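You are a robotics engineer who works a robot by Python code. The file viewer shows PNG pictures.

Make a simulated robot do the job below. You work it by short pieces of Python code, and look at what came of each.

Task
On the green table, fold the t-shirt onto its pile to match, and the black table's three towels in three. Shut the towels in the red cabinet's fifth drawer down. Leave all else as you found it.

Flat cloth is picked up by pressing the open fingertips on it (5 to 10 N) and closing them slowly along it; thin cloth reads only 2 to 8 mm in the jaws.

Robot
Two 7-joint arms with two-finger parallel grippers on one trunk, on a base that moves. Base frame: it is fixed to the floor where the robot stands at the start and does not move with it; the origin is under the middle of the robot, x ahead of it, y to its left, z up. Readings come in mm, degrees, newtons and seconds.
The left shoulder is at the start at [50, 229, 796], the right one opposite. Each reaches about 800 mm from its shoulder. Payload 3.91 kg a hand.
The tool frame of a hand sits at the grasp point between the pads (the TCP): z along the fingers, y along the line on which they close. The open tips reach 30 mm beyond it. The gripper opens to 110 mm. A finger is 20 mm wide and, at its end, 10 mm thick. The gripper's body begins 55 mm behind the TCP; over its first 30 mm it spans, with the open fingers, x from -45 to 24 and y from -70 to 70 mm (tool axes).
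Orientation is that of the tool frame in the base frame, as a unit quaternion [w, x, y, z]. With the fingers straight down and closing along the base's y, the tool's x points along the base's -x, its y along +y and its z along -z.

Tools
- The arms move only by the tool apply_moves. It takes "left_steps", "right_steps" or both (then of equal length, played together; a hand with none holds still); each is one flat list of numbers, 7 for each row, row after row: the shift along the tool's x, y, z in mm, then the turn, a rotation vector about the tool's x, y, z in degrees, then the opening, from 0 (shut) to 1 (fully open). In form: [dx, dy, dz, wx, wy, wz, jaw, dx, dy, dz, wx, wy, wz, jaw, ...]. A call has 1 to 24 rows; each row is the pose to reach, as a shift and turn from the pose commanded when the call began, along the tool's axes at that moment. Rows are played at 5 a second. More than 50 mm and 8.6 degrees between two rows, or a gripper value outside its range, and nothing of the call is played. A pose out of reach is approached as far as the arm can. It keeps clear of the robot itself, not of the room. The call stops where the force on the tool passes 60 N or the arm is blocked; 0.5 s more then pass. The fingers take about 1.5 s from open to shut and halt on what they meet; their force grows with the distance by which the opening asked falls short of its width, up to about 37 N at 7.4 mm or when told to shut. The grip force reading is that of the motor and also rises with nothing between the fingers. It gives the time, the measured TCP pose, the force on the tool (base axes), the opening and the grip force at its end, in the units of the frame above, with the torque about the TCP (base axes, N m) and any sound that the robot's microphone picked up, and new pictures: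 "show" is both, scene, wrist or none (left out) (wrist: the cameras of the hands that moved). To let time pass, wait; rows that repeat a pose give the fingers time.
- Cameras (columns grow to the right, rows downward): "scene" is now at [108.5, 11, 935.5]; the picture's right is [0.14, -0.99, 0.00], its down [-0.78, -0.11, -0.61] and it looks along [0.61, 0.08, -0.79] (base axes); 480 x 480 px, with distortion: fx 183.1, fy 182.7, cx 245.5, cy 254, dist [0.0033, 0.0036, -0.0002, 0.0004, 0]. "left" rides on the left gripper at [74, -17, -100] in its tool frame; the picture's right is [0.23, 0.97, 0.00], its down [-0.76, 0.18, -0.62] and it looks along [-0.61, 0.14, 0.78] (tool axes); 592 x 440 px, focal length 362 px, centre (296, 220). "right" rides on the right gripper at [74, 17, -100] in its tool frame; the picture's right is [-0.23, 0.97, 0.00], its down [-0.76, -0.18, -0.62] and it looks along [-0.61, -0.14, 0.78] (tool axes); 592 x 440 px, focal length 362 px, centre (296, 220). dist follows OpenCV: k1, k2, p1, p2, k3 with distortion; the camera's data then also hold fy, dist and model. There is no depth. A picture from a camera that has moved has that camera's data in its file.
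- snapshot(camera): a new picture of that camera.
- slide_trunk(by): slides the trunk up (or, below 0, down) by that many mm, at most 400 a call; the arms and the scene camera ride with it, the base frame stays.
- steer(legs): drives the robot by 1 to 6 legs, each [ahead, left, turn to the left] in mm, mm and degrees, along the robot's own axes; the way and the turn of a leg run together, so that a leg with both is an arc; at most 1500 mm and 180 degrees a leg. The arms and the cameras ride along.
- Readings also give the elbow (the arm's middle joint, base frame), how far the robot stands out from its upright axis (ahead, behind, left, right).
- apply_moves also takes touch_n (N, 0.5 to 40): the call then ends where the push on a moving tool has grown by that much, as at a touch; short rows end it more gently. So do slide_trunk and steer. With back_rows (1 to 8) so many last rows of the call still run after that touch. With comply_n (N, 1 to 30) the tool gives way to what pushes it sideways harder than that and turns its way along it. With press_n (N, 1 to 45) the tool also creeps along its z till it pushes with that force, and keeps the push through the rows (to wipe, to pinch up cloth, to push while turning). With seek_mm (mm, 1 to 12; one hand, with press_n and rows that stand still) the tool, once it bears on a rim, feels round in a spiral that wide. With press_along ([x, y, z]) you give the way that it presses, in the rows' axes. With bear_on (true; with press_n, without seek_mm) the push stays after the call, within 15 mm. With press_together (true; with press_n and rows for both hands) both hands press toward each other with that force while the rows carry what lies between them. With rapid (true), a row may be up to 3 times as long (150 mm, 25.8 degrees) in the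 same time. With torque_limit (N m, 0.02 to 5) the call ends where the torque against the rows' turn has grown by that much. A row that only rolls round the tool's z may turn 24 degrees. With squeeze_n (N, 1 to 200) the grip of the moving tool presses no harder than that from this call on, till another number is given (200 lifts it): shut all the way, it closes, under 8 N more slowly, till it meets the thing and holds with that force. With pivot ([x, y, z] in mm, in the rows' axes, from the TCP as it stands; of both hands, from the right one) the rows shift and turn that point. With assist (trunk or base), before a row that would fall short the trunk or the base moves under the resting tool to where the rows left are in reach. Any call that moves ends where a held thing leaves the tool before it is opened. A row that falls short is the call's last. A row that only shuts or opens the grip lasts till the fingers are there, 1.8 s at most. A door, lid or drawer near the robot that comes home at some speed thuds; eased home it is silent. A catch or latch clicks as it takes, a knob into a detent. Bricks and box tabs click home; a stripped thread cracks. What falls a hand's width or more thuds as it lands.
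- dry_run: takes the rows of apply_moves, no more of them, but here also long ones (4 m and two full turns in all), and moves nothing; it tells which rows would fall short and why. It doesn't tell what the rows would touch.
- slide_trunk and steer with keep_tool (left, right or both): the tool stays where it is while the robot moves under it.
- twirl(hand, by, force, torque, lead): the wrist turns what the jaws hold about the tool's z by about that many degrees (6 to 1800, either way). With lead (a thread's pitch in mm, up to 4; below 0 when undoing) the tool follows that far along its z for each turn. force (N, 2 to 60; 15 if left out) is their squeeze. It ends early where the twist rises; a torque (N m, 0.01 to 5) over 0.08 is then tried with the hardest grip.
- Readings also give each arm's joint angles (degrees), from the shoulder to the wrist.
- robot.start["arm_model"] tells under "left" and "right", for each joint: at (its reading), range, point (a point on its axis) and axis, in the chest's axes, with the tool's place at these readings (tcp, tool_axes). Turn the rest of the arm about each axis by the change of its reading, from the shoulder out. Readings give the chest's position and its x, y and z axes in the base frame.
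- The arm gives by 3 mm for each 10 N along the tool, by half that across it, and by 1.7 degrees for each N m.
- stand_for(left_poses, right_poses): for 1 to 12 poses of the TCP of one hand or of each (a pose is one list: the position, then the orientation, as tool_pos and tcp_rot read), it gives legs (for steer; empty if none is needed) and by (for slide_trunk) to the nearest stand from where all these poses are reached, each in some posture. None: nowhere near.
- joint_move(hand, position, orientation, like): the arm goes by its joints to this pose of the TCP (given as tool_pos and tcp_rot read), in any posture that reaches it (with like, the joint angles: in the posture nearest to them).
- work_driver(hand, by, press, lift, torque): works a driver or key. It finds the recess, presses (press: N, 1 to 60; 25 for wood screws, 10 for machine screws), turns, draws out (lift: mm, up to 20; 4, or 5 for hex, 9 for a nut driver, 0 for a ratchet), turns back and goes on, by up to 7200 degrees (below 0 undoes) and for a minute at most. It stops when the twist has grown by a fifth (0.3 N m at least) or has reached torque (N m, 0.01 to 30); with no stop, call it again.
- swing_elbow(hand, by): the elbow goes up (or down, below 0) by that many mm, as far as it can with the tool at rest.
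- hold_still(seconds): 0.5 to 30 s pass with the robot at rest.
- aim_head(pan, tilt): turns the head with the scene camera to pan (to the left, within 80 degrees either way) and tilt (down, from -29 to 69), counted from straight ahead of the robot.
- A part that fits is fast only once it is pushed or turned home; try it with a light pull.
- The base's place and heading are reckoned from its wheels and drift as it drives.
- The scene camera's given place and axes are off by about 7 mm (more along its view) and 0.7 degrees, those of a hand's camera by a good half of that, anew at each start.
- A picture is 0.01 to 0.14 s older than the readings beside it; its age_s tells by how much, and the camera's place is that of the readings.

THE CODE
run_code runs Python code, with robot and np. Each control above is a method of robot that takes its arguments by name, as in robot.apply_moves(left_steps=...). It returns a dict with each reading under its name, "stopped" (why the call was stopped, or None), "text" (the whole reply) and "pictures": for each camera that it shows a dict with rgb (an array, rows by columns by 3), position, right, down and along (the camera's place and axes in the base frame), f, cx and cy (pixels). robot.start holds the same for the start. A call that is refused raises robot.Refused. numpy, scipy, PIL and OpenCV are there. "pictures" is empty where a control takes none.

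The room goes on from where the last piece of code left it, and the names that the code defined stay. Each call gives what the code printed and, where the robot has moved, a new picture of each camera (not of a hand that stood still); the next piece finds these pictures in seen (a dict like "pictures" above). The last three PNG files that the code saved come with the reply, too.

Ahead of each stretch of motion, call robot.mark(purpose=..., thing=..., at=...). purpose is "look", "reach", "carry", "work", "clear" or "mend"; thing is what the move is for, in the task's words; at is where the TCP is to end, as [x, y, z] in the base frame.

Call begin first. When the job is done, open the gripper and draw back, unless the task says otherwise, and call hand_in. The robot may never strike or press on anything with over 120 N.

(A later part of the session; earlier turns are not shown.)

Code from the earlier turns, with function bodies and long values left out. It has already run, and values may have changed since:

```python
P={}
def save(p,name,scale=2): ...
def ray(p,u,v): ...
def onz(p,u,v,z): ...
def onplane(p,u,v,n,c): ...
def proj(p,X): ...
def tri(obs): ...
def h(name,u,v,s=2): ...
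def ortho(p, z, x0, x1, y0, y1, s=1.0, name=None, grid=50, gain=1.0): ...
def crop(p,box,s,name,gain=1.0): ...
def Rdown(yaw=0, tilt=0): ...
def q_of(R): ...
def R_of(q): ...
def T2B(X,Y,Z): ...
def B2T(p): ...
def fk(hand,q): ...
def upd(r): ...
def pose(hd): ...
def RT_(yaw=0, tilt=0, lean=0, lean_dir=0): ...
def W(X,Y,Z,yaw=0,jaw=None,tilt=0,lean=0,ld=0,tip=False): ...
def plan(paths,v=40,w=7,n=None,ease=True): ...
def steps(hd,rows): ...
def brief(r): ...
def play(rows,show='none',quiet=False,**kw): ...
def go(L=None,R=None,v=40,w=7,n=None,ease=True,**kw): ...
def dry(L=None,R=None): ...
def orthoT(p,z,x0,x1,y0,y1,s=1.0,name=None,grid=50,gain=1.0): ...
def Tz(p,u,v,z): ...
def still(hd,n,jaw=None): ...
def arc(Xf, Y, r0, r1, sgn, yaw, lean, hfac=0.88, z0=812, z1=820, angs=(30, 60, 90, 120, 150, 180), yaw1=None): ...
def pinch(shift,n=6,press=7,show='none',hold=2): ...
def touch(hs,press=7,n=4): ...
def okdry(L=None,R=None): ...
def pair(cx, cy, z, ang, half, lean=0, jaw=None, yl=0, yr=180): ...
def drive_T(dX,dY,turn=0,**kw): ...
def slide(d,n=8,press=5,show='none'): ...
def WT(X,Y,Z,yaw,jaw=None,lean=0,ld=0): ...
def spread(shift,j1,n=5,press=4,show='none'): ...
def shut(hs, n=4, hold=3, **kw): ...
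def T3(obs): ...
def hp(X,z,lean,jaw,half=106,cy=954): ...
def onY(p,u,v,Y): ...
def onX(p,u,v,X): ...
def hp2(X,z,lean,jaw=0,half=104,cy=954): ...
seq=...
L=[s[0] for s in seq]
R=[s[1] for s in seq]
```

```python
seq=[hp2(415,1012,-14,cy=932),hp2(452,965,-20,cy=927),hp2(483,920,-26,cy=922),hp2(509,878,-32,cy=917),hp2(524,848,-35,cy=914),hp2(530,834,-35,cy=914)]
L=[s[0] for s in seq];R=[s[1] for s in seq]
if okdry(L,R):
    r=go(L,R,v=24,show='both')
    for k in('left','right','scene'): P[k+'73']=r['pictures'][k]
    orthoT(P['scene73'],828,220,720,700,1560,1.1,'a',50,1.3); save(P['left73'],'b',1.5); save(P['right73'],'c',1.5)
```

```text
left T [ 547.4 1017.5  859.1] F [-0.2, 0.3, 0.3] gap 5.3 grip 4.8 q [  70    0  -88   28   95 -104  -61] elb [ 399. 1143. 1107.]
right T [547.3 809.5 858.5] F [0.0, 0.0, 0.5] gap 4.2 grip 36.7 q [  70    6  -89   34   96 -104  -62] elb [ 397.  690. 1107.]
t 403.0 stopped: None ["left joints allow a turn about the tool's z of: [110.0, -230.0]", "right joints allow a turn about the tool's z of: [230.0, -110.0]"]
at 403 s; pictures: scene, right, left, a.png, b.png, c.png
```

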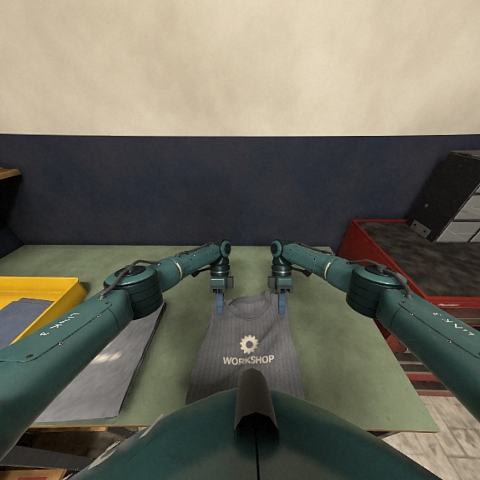

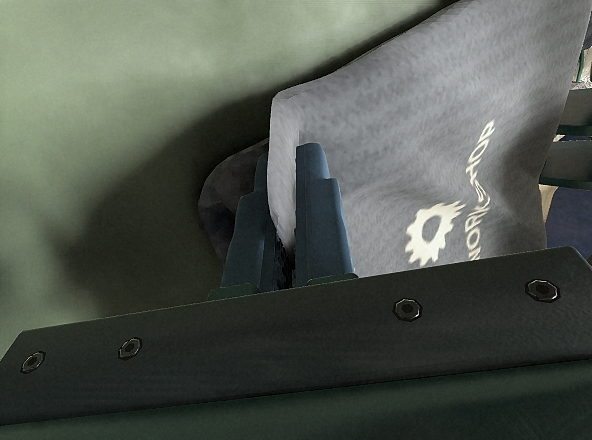

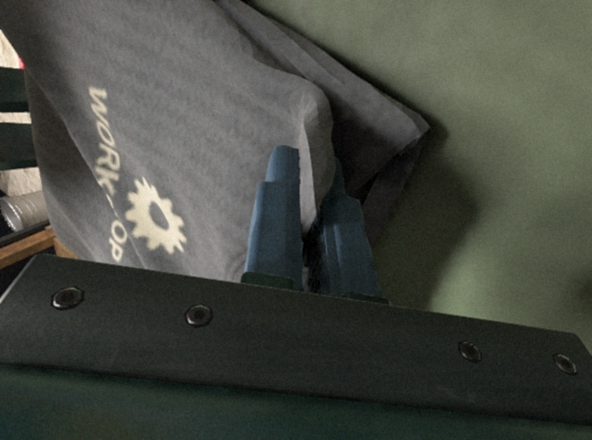

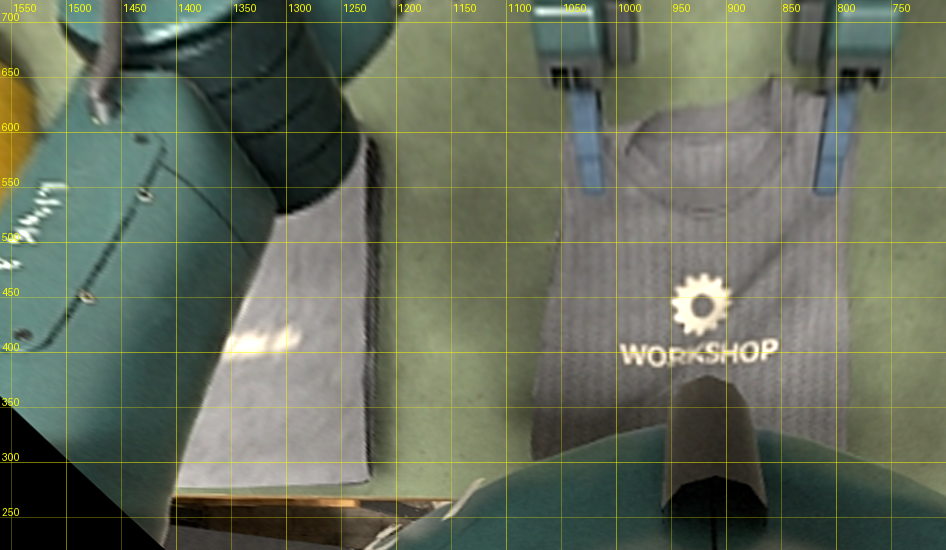

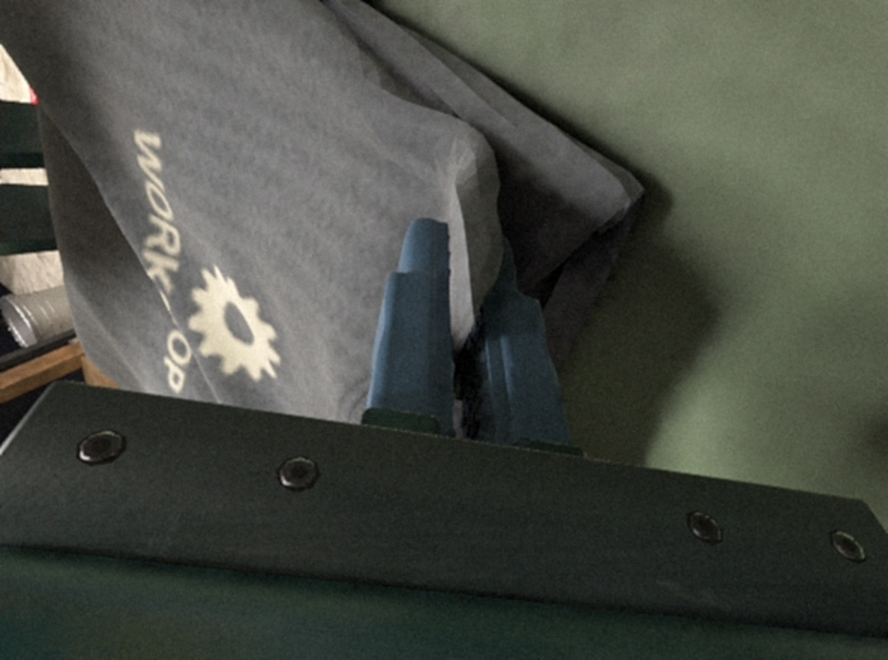

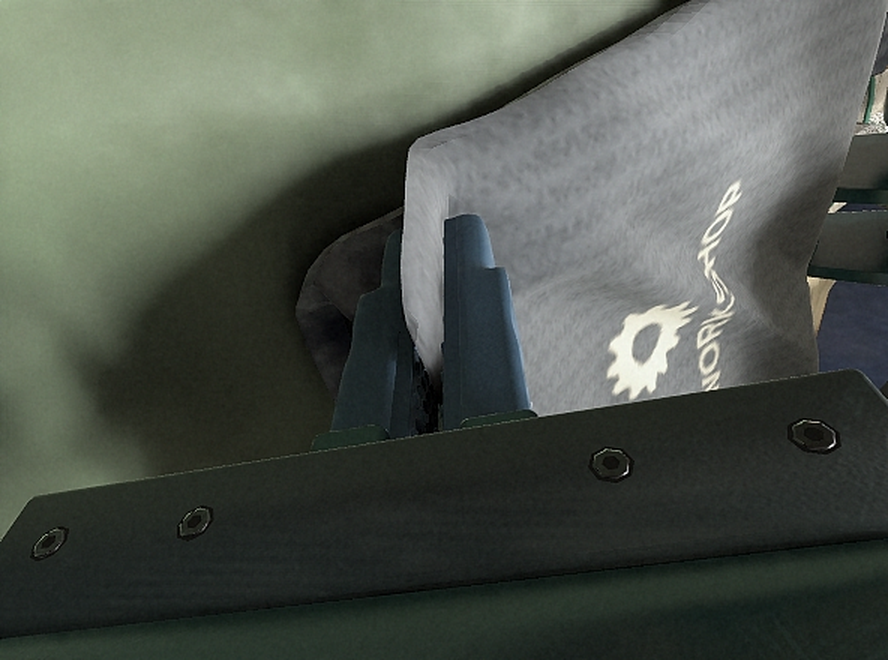

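```python
print(Tz(P['left73'],25,130,825),Tz(P['left73'],45,220,825),Tz(P['right73'],570,100,825),Tz(P['right73'],546,230,825))
robot.mark(purpose='clear',thing='t-shirt',at=list(T2B(600,1020,930)))
seq=[hp2(534,841,-33,0.33,cy=914),hp2(570,846,-22,0.4,cy=914),hp2(612,850,-8,0.4,cy=914),hp2(600,905,0,0.4,cy=914,half=125)]
L=[s[0] for s in seq];R=[s[1] for s in seq]
if okdry(L,R):
    r=go(L,R,v=22,show='both')
    for k in('left','right','scene'): P[k+'74']=r['pictures'][k]
    orthoT(P['scene74'],828,220,720,700,1560,1.1,'a',50,1.3); save(P['left74'],'b',1.5); save(P['right74'],'c',1.5)
```

```text
[259.9 908.  825. ] [253.9 802.2 825. ] [270.8 888.7 825. ] [ 252.  1041.8  825. ]
left T [ 600.1 1039.2  934.9] F [0.0, 0.6, -0.1] gap 44.1 grip 0.1 q [ 80  22 -91  73  82 -83 -38] elb [ 399. 1260. 1163.]
right T [600.5 789.2 935.5] F [0.2, 0.1, -0.2] gap 43.7 grip 0.1 q [ 81  27 -91  74  84 -82 -42] elb [ 387.  581. 1167.]
t 406.3 stopped: None ["left joints allow a turn about the tool's z of: [130.0, -210.0]", "right joints allow a turn about the tool's z of: [210.0, -130.0]"]
at 406 s; pictures: scene, right, left, a.png, b.png, c.png
```

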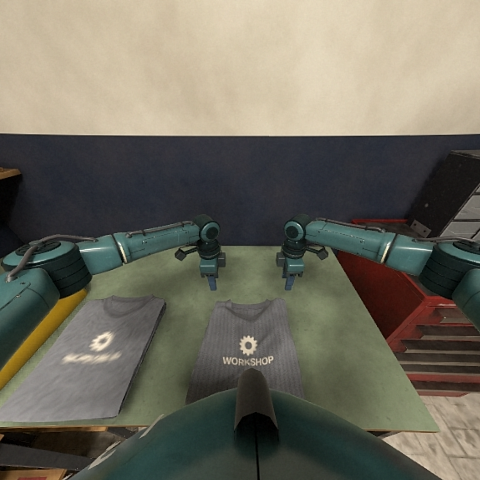

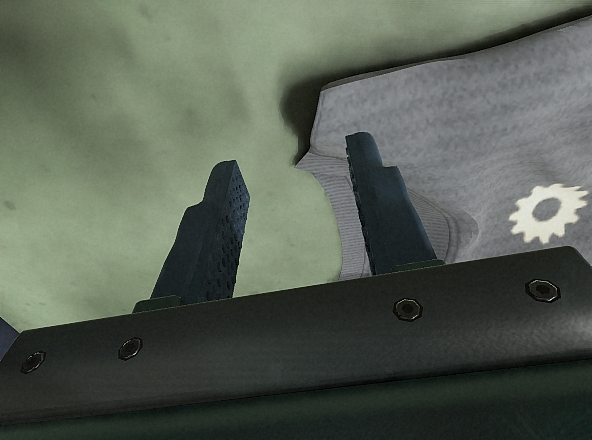

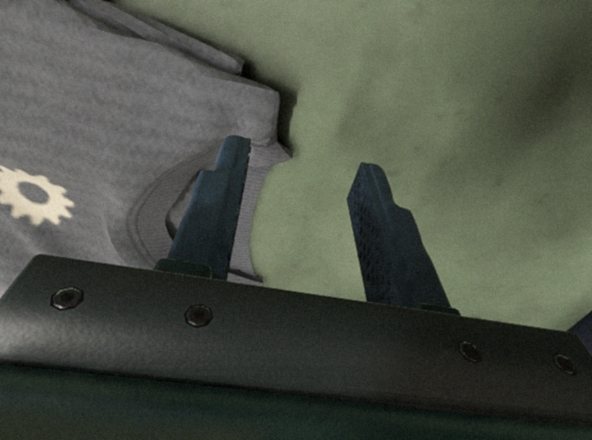

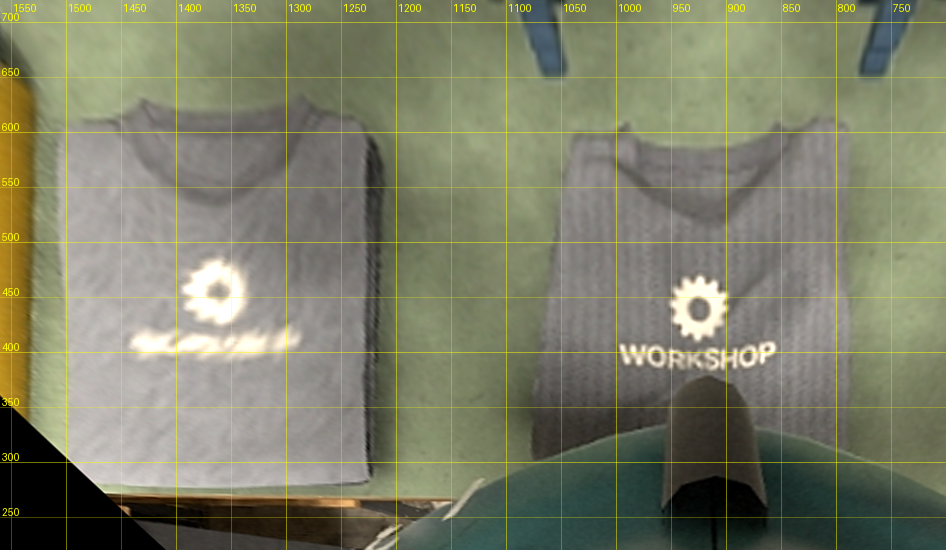

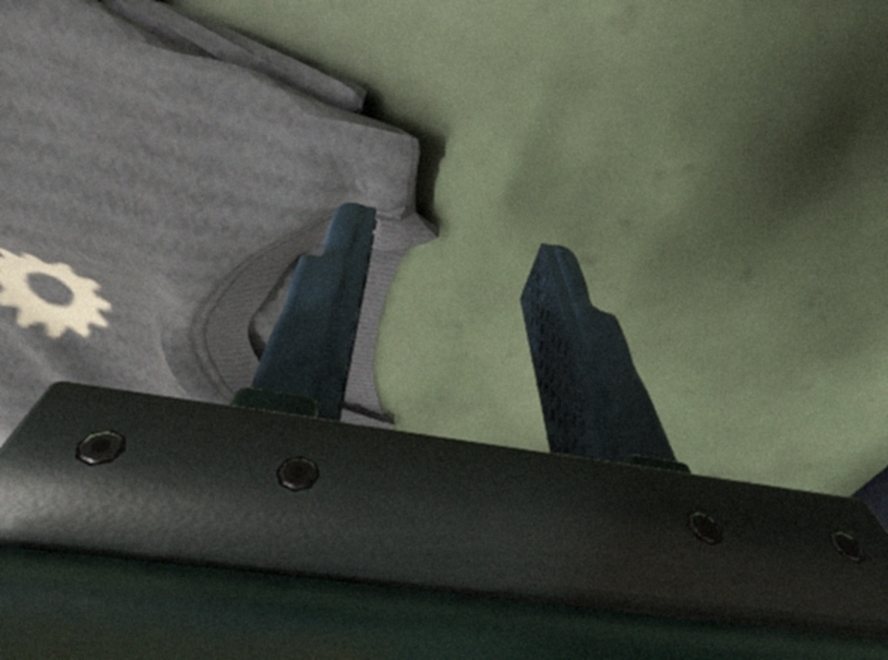

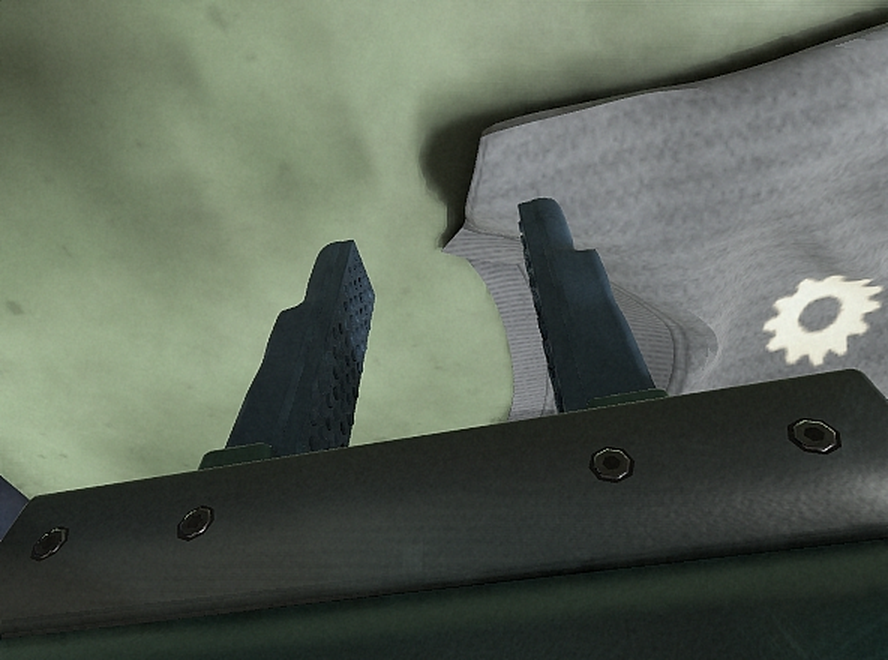

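```python
orthoT(P['left74'],812,380,660,900,1140,3,'a',20,1.5); orthoT(P['left73'],812,300,620,900,1140,3,'b',20,1.5); orthoT(P['scene74'],853,220,720,1150,1620,1.8,'c',50,1.3)
```

```text
at 406 s; pictures: a.png, b.png, c.png
```

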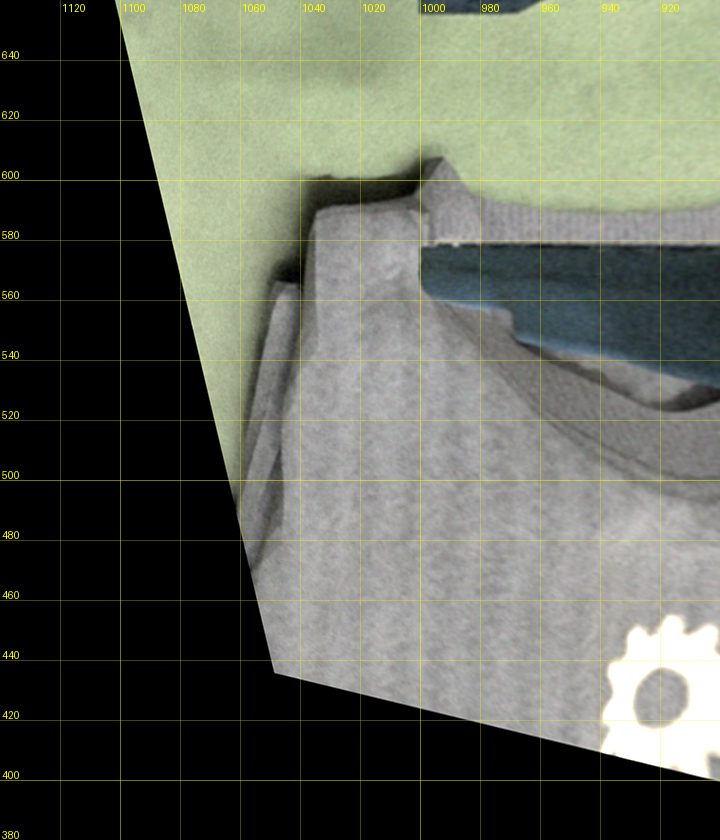

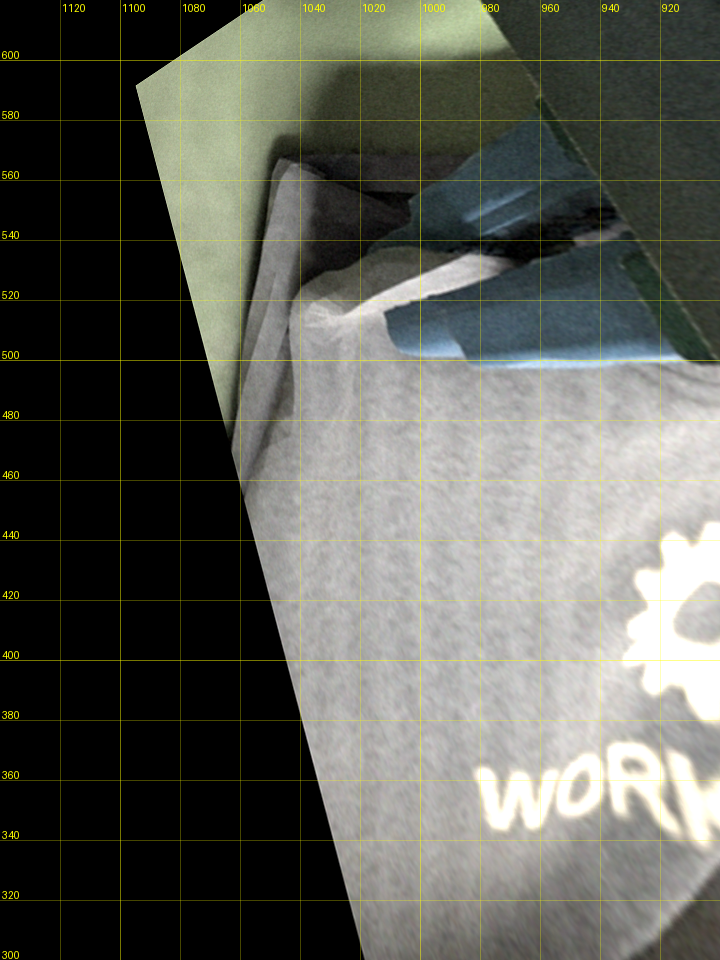

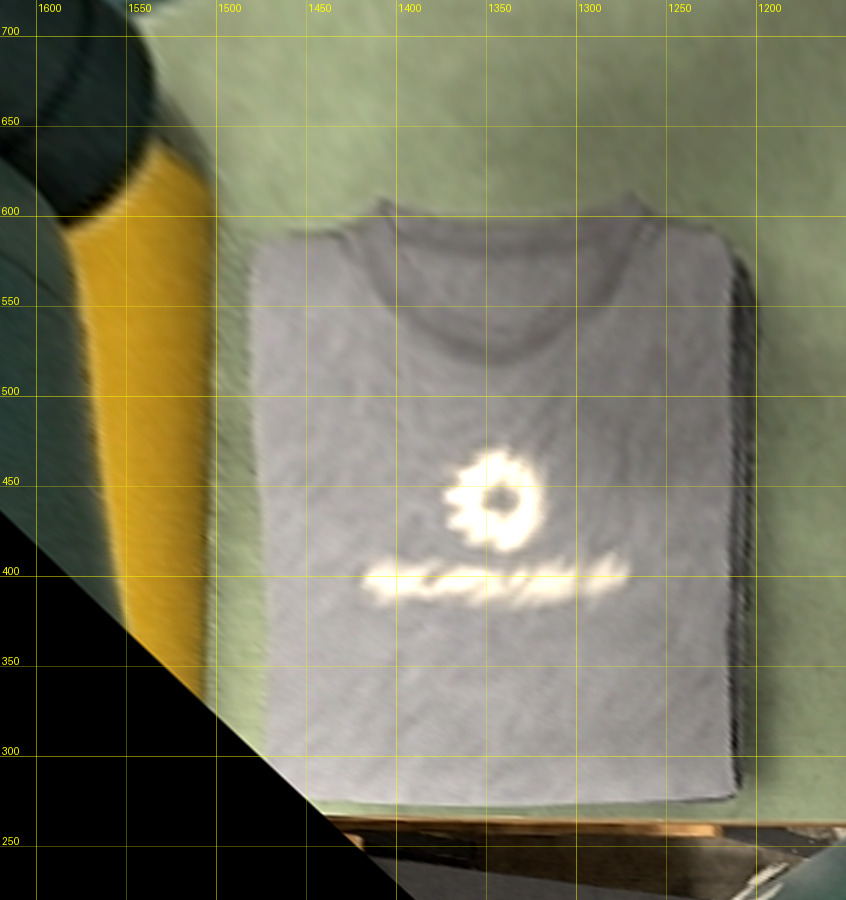

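```python
robot.mark(purpose='reach',thing='folded t-shirt, left edge',at=list(T2B(290,1057,880)))
r=drive_T(-60,-30,50)
L=[WT(275,1200,915,-20,0.42,lean=4,ld=-90),WT(292,1060,862,0,0.42,lean=8,ld=-90)]
R=[WT(500,1120,905,160,0.42,lean=4,ld=-90),WT(540,1038,858,180,0.42,lean=8,ld=-90)]
if okdry(L,R):
    r=go(L,R,show='both')
    for k in('left','right','scene'): P[k+'75']=r['pictures'][k]
    orthoT(P['left75'],812,220,460,940,1160,3,'a',20,1.5); orthoT(P['right75'],812,400,660,940,1160,3,'b',20,1.5)
```

```text
left T [ 260.1 1390.1  934.7] F [-0.3, 0.3, -0.1] gap 44.1 grip 0.0 q [ 80  22 -91  73  82 -83 -38] elb [ -38. 1374. 1163.]
right T [ 453.5 1232.1  935.2] F [0.0, 0.3, 0.0] gap 43.7 grip 0.0 q [ 81  27 -91  74  84 -82 -42] elb [ 479.  935. 1167.]
t 409.2 stopped: None []
base T [  -2.8  904.5 1214.2] heading T 50.3 [600.0, 300.0, 390.0, 410.0]
left T [ 292.  1063.1  892.3] F [-0.2, 0.0, -0.1] gap 47.1 grip 0.0 q [ 68  -3 -94  90  74 -82  44] elb [  64. 1284. 1099.]
right T [ 539.8 1041.2  887.6] F [0.0, 0.4, -0.1] gap 46.7 grip 0.0 q [ 76  56 -96  92  81 -81 -92] elb [ 512.  783. 1168.]
t 411.6 stopped: None ["left joints allow a turn about the tool's z of: [210.0, -150.0]", "right joints allow a turn about the tool's z of: [260.0, -80.0]"]
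at 412 s; pictures: scene, right, left, a.png, b.png
```

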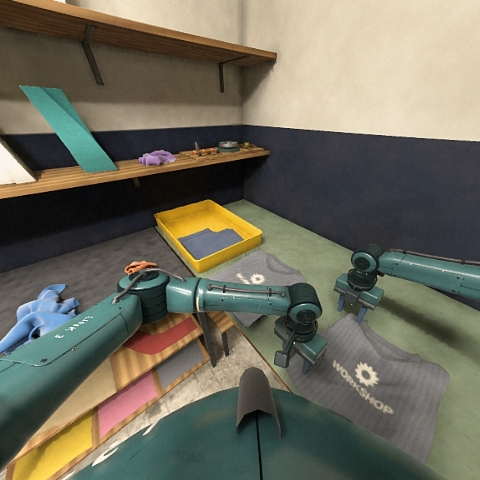

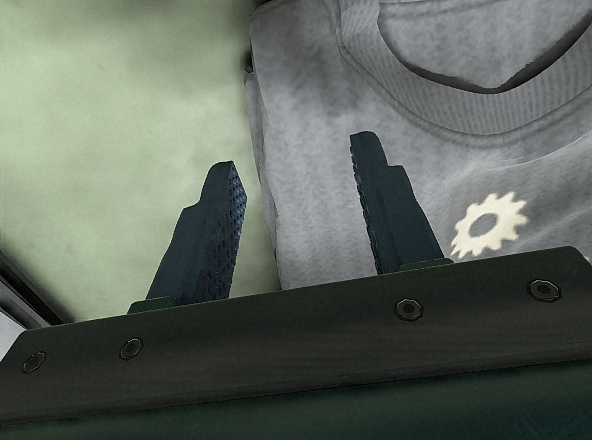

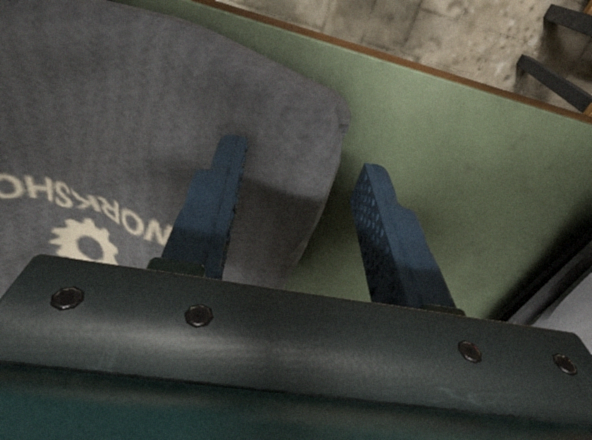

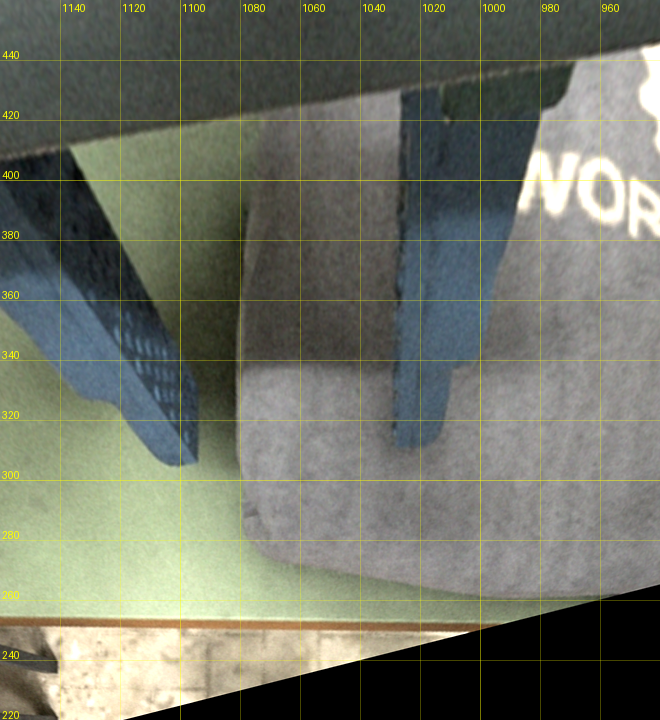

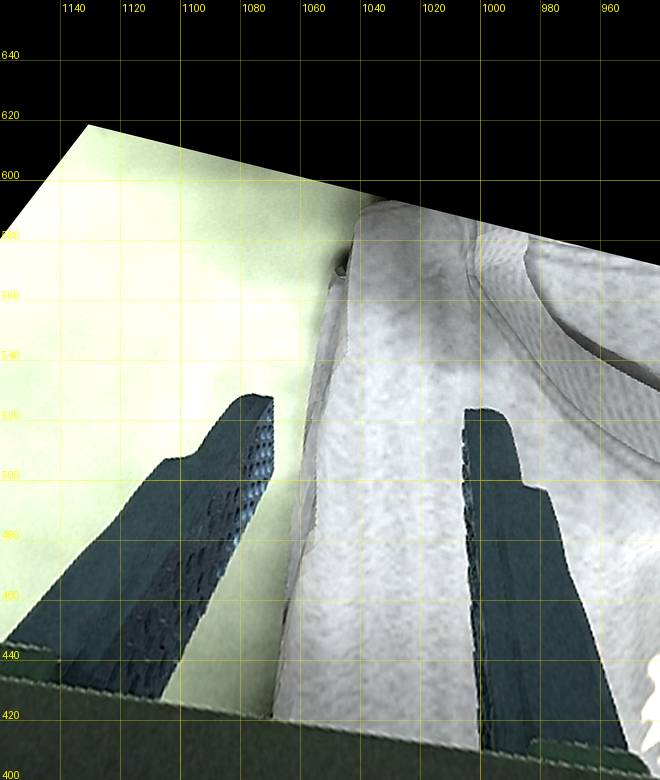

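```python
L=[WT(302,1063,811,0,0.42,lean=8,ld=-90)]
R=[WT(536,1039,811,180,0.42,lean=8,ld=-90)]
if okdry(L,R):
    go(L,R,v=20)
    touch(['left','right'],press=8,n=5)
    r=shut(['left','right'],n=5,hold=4,press_n=8,show='both')
```

```text
left T [ 301.9 1067.3  840.8] F [-0.2, 0.1, 0.9] gap 47.1 grip 0.1 q [ 65  -5 -98  82  72 -77  39] elb [  65. 1271. 1080.]
right T [ 536.7 1043.6  840.7] F [0.4, 0.3, 1.0] gap 46.7 grip 0.1 q [ 72  52 -97  87  79 -76 -92] elb [ 509.  795. 1147.]
t 413.0 stopped: None ["left joints allow a turn about the tool's z of: [210.0, -150.0]", "right joints allow a turn about the tool's z of: [260.0, -80.0]"]
left T [ 301.7 1067.9  835.5] F [0.0, 0.7, 5.1] gap 47.1 grip 0.0 q [ 64  -5 -98  82  72 -76  39] elb [  64. 1270. 1077.]
right T [ 536.1 1043.8  834.9] F [0.9, 0.4, 4.4] gap 46.7 grip 0.2 q [ 71  52 -98  87  78 -75 -92] elb [ 508.  796. 1144.]
t 414.4 stopped: None ["left joints allow a turn about the tool's z of: [210.0, -150.0]", "right joints allow a turn about the tool's z of: [260.0, -80.0]"]
left T [ 302.3 1066.1  839.4] F [-0.1, -1.1, 9.5] gap 8.0 grip 24.8 q [ 64  -5 -98  82  72 -76  38] elb [  65. 1270. 1078.]
right T [ 535.9 1042.6  837.1] F [0.9, -1.0, 8.6] gap 8.0 grip 29.5 q [ 71  52 -97  87  78 -76 -91] elb [ 508.  796. 1144.]
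t 416.7 stopped: None ["left joints allow a turn about the tool's z of: [210.0, -150.0]", "right joints allow a turn about the tool's z of: [260.0, -80.0]"]
at 417 s; pictures: scene, right, left
```

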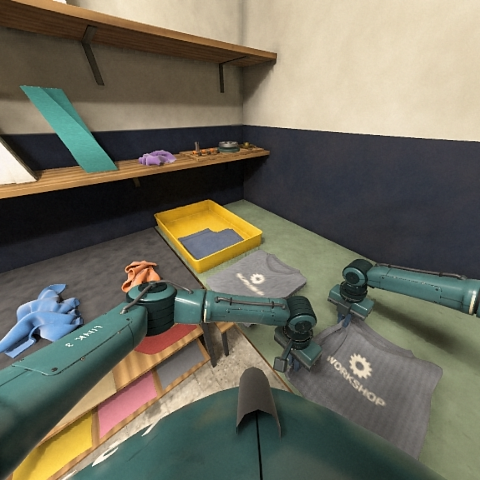

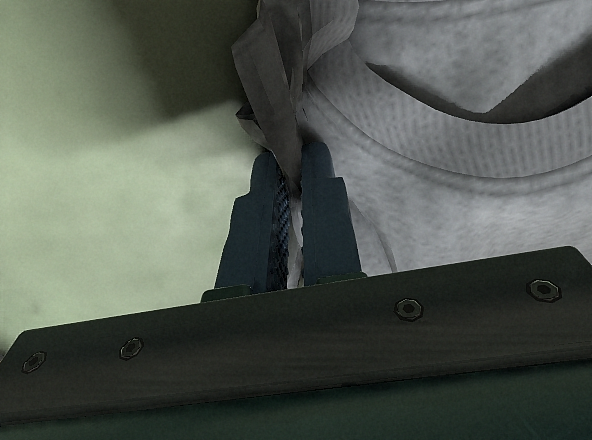

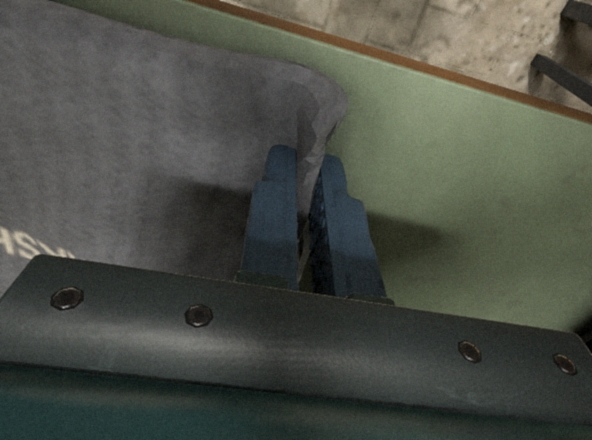

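```python
robot.mark(purpose='carry',thing='folded t-shirt, onto the pile',at=list(T2B(308,1462,885)))
L=[WT(302,1085,840,0,0,lean=10,ld=-90),WT(303,1170,880,0,0,lean=15,ld=-90)]
R=[WT(538,1061,840,180,0,lean=10,ld=-90),WT(542,1152,880,180,0,lean=15,ld=-90)]
if okdry(L,R):
    r=go(L,R,v=22,show='both')
    for k in('left','right','scene'): P[k+'76']=r['pictures'][k]
    crop(P['scene76'],(180,230,460,480),3.4,'a',1.2); orthoT(P['scene76'],828,220,720,760,1560,1.1,'b',50,1.3)
```

```text
left T [ 303.3 1178.3  905.4] F [0.6, -0.4, -0.1] gap 6.5 grip 18.6 q [ 70   8 -87  82  84 -82  22] elb [  22. 1327. 1109.]
right T [ 541.2 1159.3  905.9] F [-0.7, 0.1, -0.4] gap 7.2 grip 24.8 q [ 78  30 -93  61  84 -92 -97] elb [ 485.  919. 1157.]
t 419.6 stopped: None ["left joints allow a turn about the tool's z of: [190.0, -150.0]", "right joints allow a turn about the tool's z of: [270.0, -70.0]"]
at 420 s; pictures: scene, right, left, a.png, b.png
```

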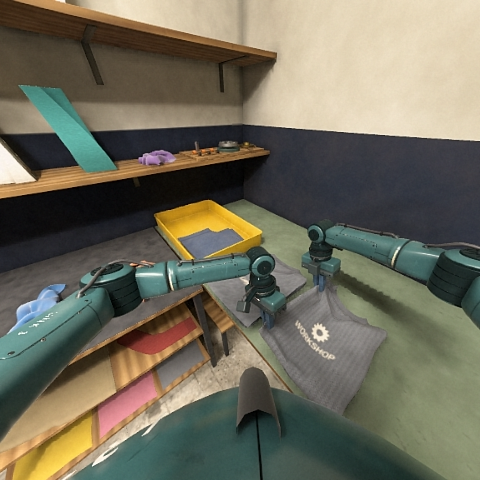

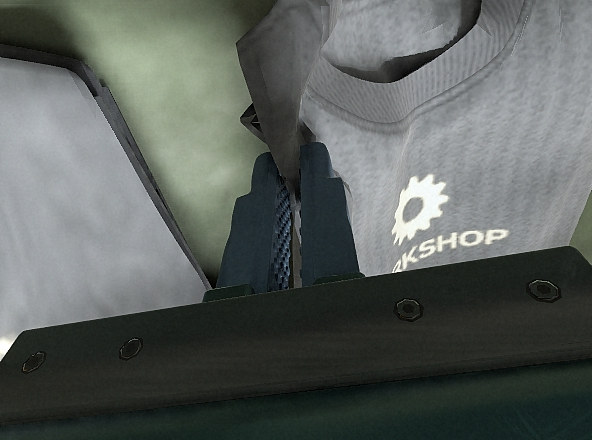

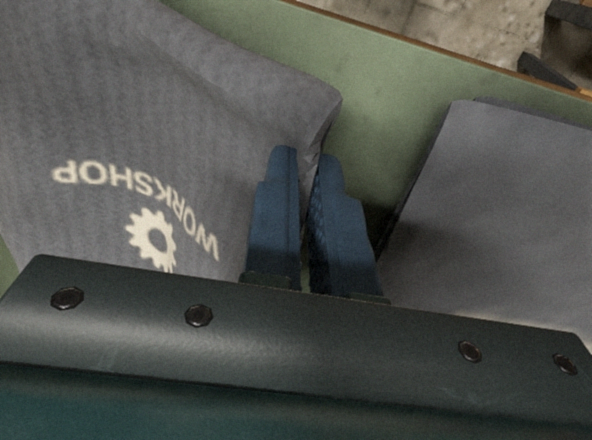

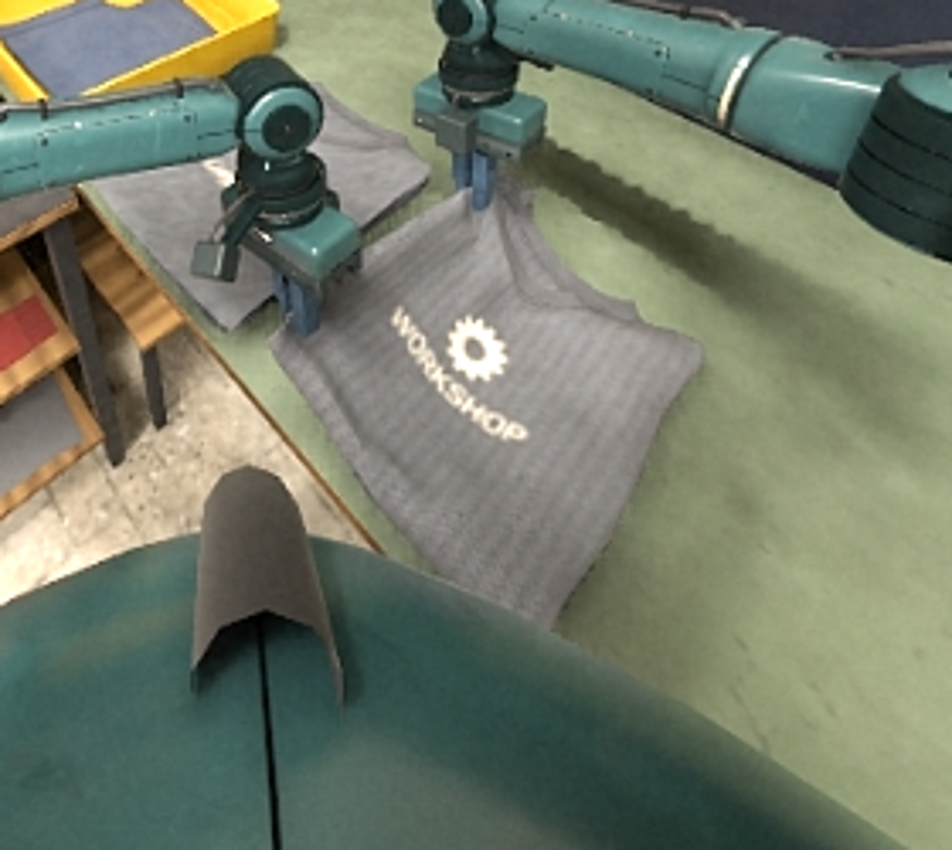

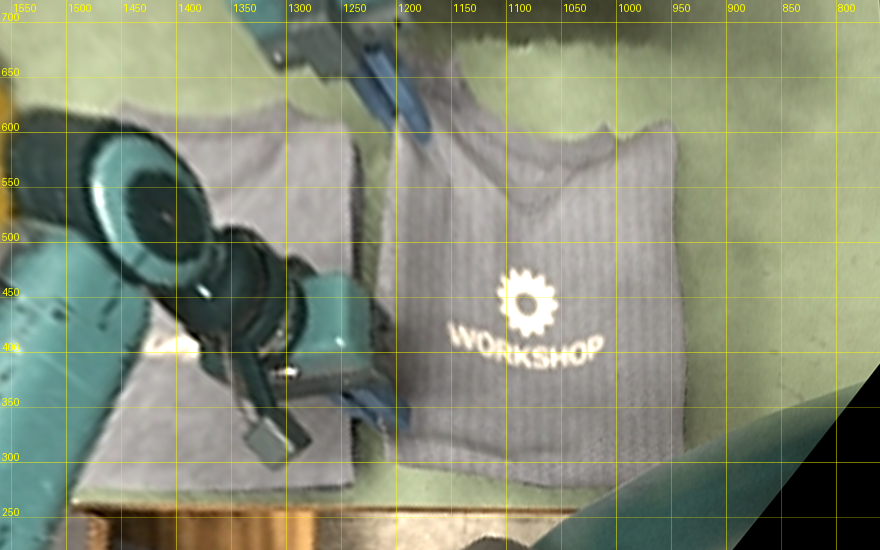

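```python
print('pile corners',Tz(P['left76'],455,101,843),Tz(P['right76'],78,70,843),Tz(P['right76'],205,285,843))
r=drive_T(5,250,0)
for k in('left','right','scene'): P[k+'77']=robot.snapshot(camera=k)['pictures'][k]
crop(P['scene77'],(180,230,460,480),3.4,'a',1.2); orthoT(P['scene77'],865,220,720,1000,1600,1.4,'b',50,1.3)
```

```text
pile corners [ 267.5 1224.1  843. ] [ 592.7 1219.8  843. ] [ 465.3 1219.2  843. ]
left T [ 309.9 1423.4  904.8] F [0.6, -0.1, 0.1] gap 6.5 grip 18.9 q [ 70   8 -87  82  84 -82  22] elb [  29. 1574. 1109.]
right T [ 548.4 1404.8  905.6] F [-0.6, -0.4, -0.3] gap 7.2 grip 26.5 q [ 78  30 -93  61  84 -92 -97] elb [ 491. 1166. 1157.]
t 422.2 stopped: None []
base T [   2.6 1149.1 1214.1] heading T 50.3 [630.0, 300.0, 310.0, 430.0]
at 422 s; pictures: scene, right, left, a.png, b.png
```

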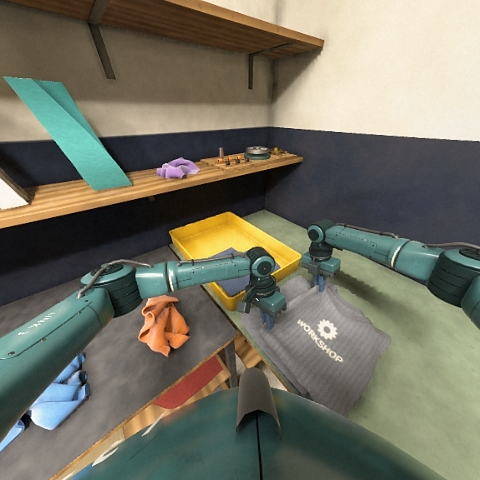

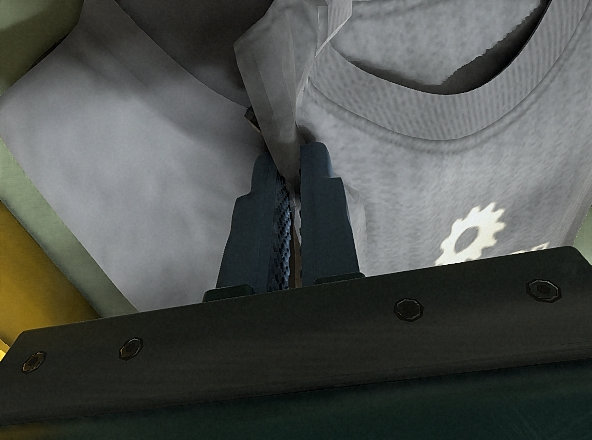

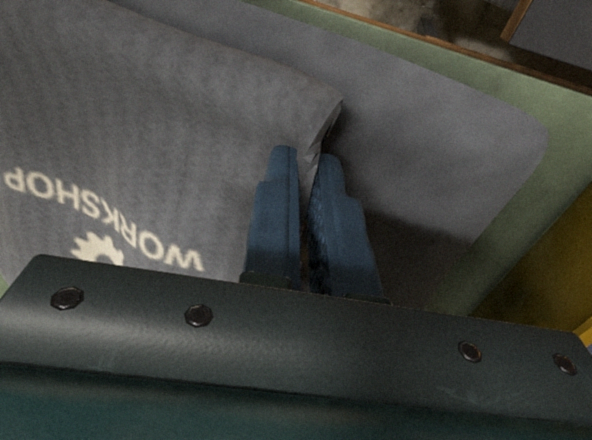

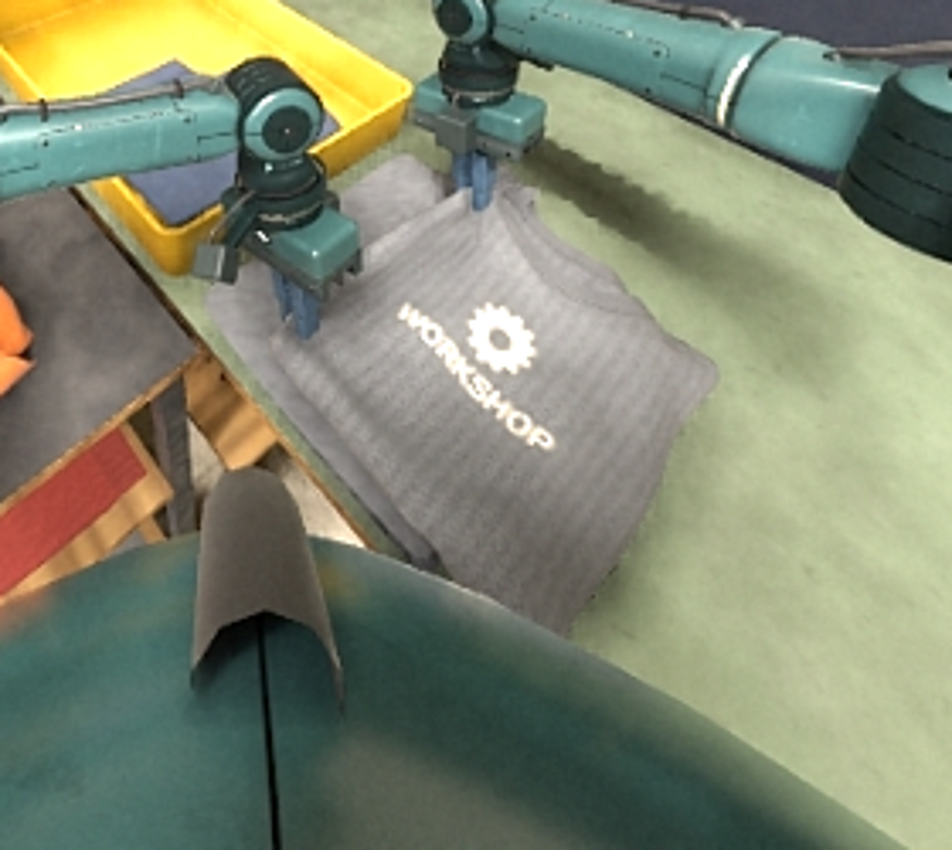

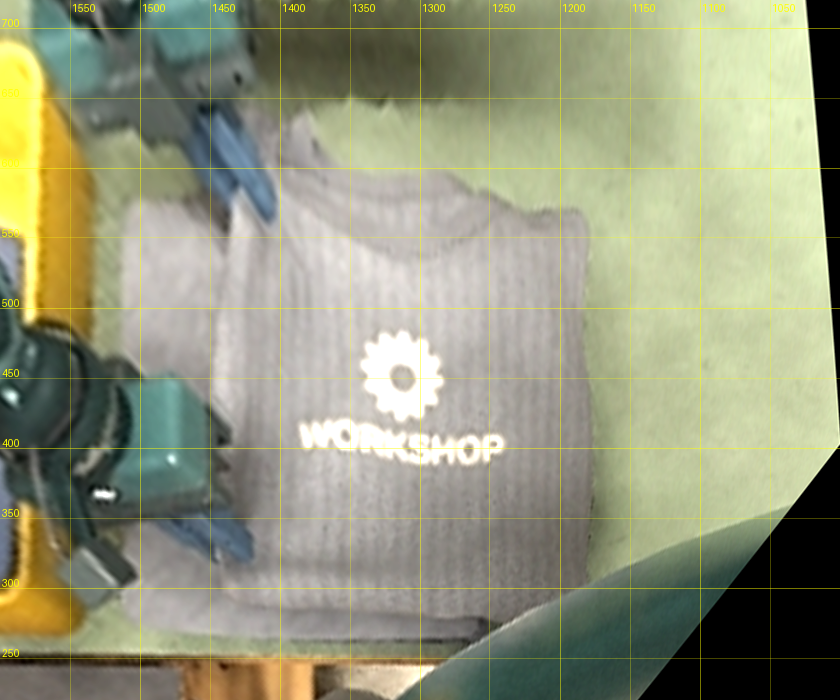

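```python
orthoT(P['left77'],841,220,520,1200,1600,2.2,'a',20,1.7); orthoT(P['right77'],841,400,660,1200,1600,2.2,'b',20,1.3)
```

```text
at 422 s; pictures: a.png, b.png
```

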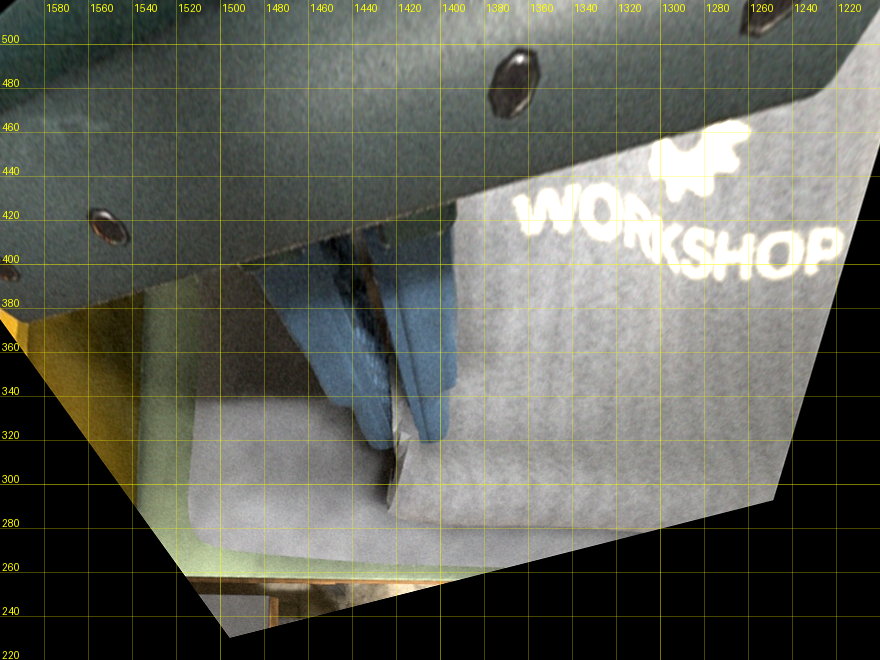

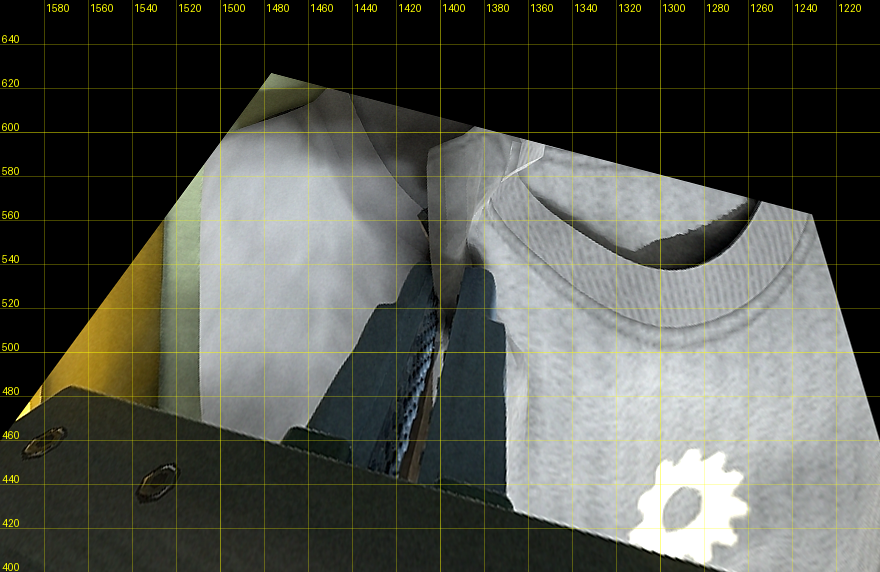

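```python
orthoT(P['scene75'],852,180,720,1150,1700,1.6,'a',50,1.3); orthoT(P['scene77'],852,180,720,1150,1700,1.6,'b',50,1.3)
print(Tz(P['left77'],505,42,805), Tz(P['left76'],545,85,805))
```

```text
[ 251.9 1486.   805. ] [ 257.2 1267.6  805. ]
at 422 s; pictures: a.png, b.png
```

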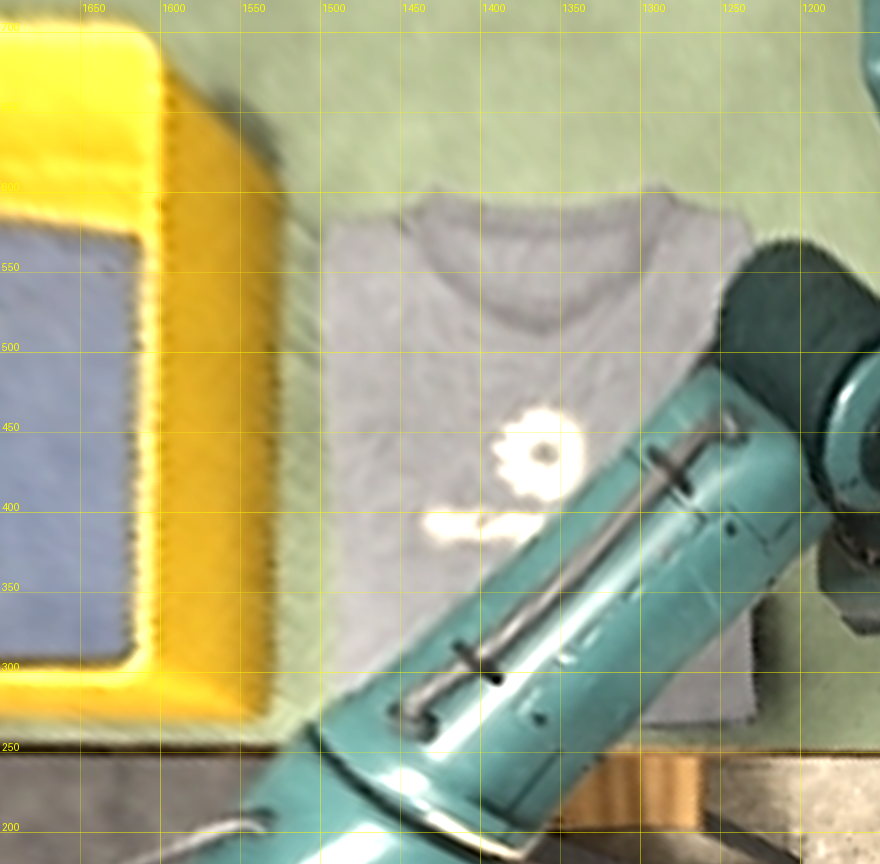

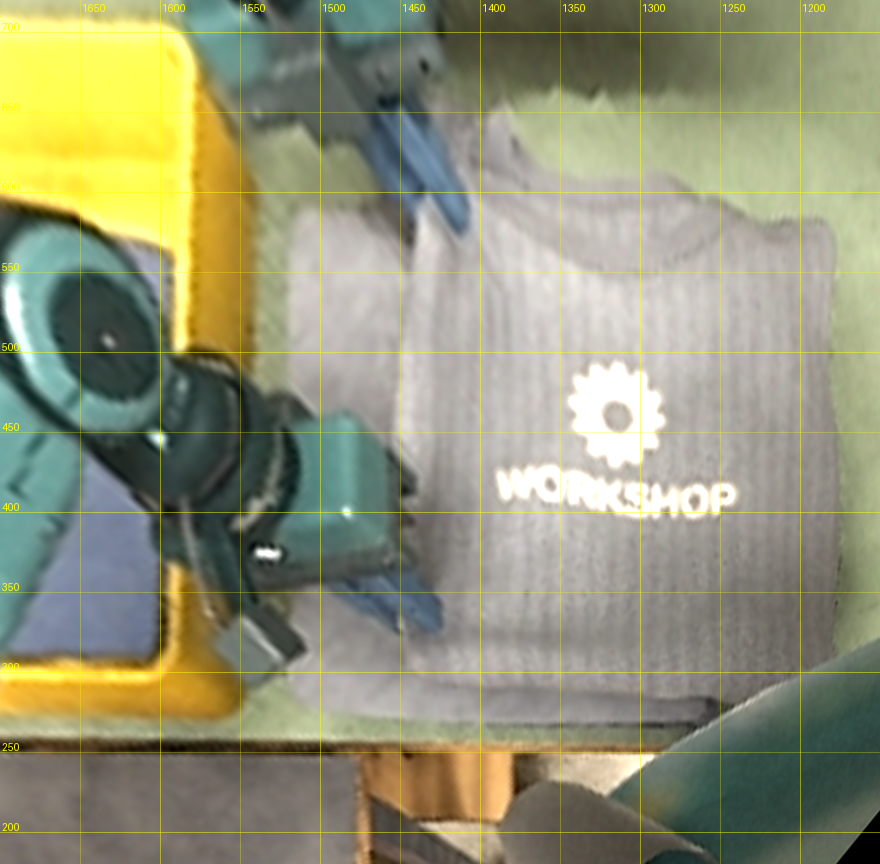

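```python
robot.mark(purpose='carry',thing='folded t-shirt, onto the pile',at=list(T2B(303,1500,890)))
L=[WT(308,1425,915,0,0,lean=14,ld=-90),WT(305,1462,935,0,0,lean=12,ld=-90),WT(303,1488,895,0,0,lean=10,ld=-90),WT(303,1497,866,0,0,lean=10,ld=-90)]
R=[WT(547,1409,915,180,0,lean=12,ld=-90),WT(544,1448,935,180,0,lean=8,ld=-90),WT(542,1475,895,180,0,lean=6,ld=-90),WT(541,1485,866,180,0,lean=5,ld=-90)]
if okdry(L,R):
    r=go(L,R,v=16,show='both')
    for k in('left','right','scene'): P[k+'78']=r['pictures'][k]
    crop(P['scene78'],(180,230,460,480),3.4,'a',1.2); orthoT(P['scene78'],870,180,720,1150,1700,1.6,'b',50,1.3)
```

```text
left T [ 303.1 1502.5  895.5] F [0.1, -0.2, 0.1] gap 6.5 grip 18.8 q [ 71  13 -87  76  83 -82  13] elb [   9. 1590. 1117.]
right T [ 540.6 1487.8  895.9] F [-0.1, 0.0, 0.1] gap 7.2 grip 26.0 q [  77   17  -88   43   82  -84 -103] elb [ 454. 1223. 1145.]
t 425.1 stopped: None ["left joints allow a turn about the tool's z of: [180.0, -160.0]", "right joints allow a turn about the tool's z of: [270.0, -70.0]"]
at 425 s; pictures: scene, right, left, a.png, b.png
```

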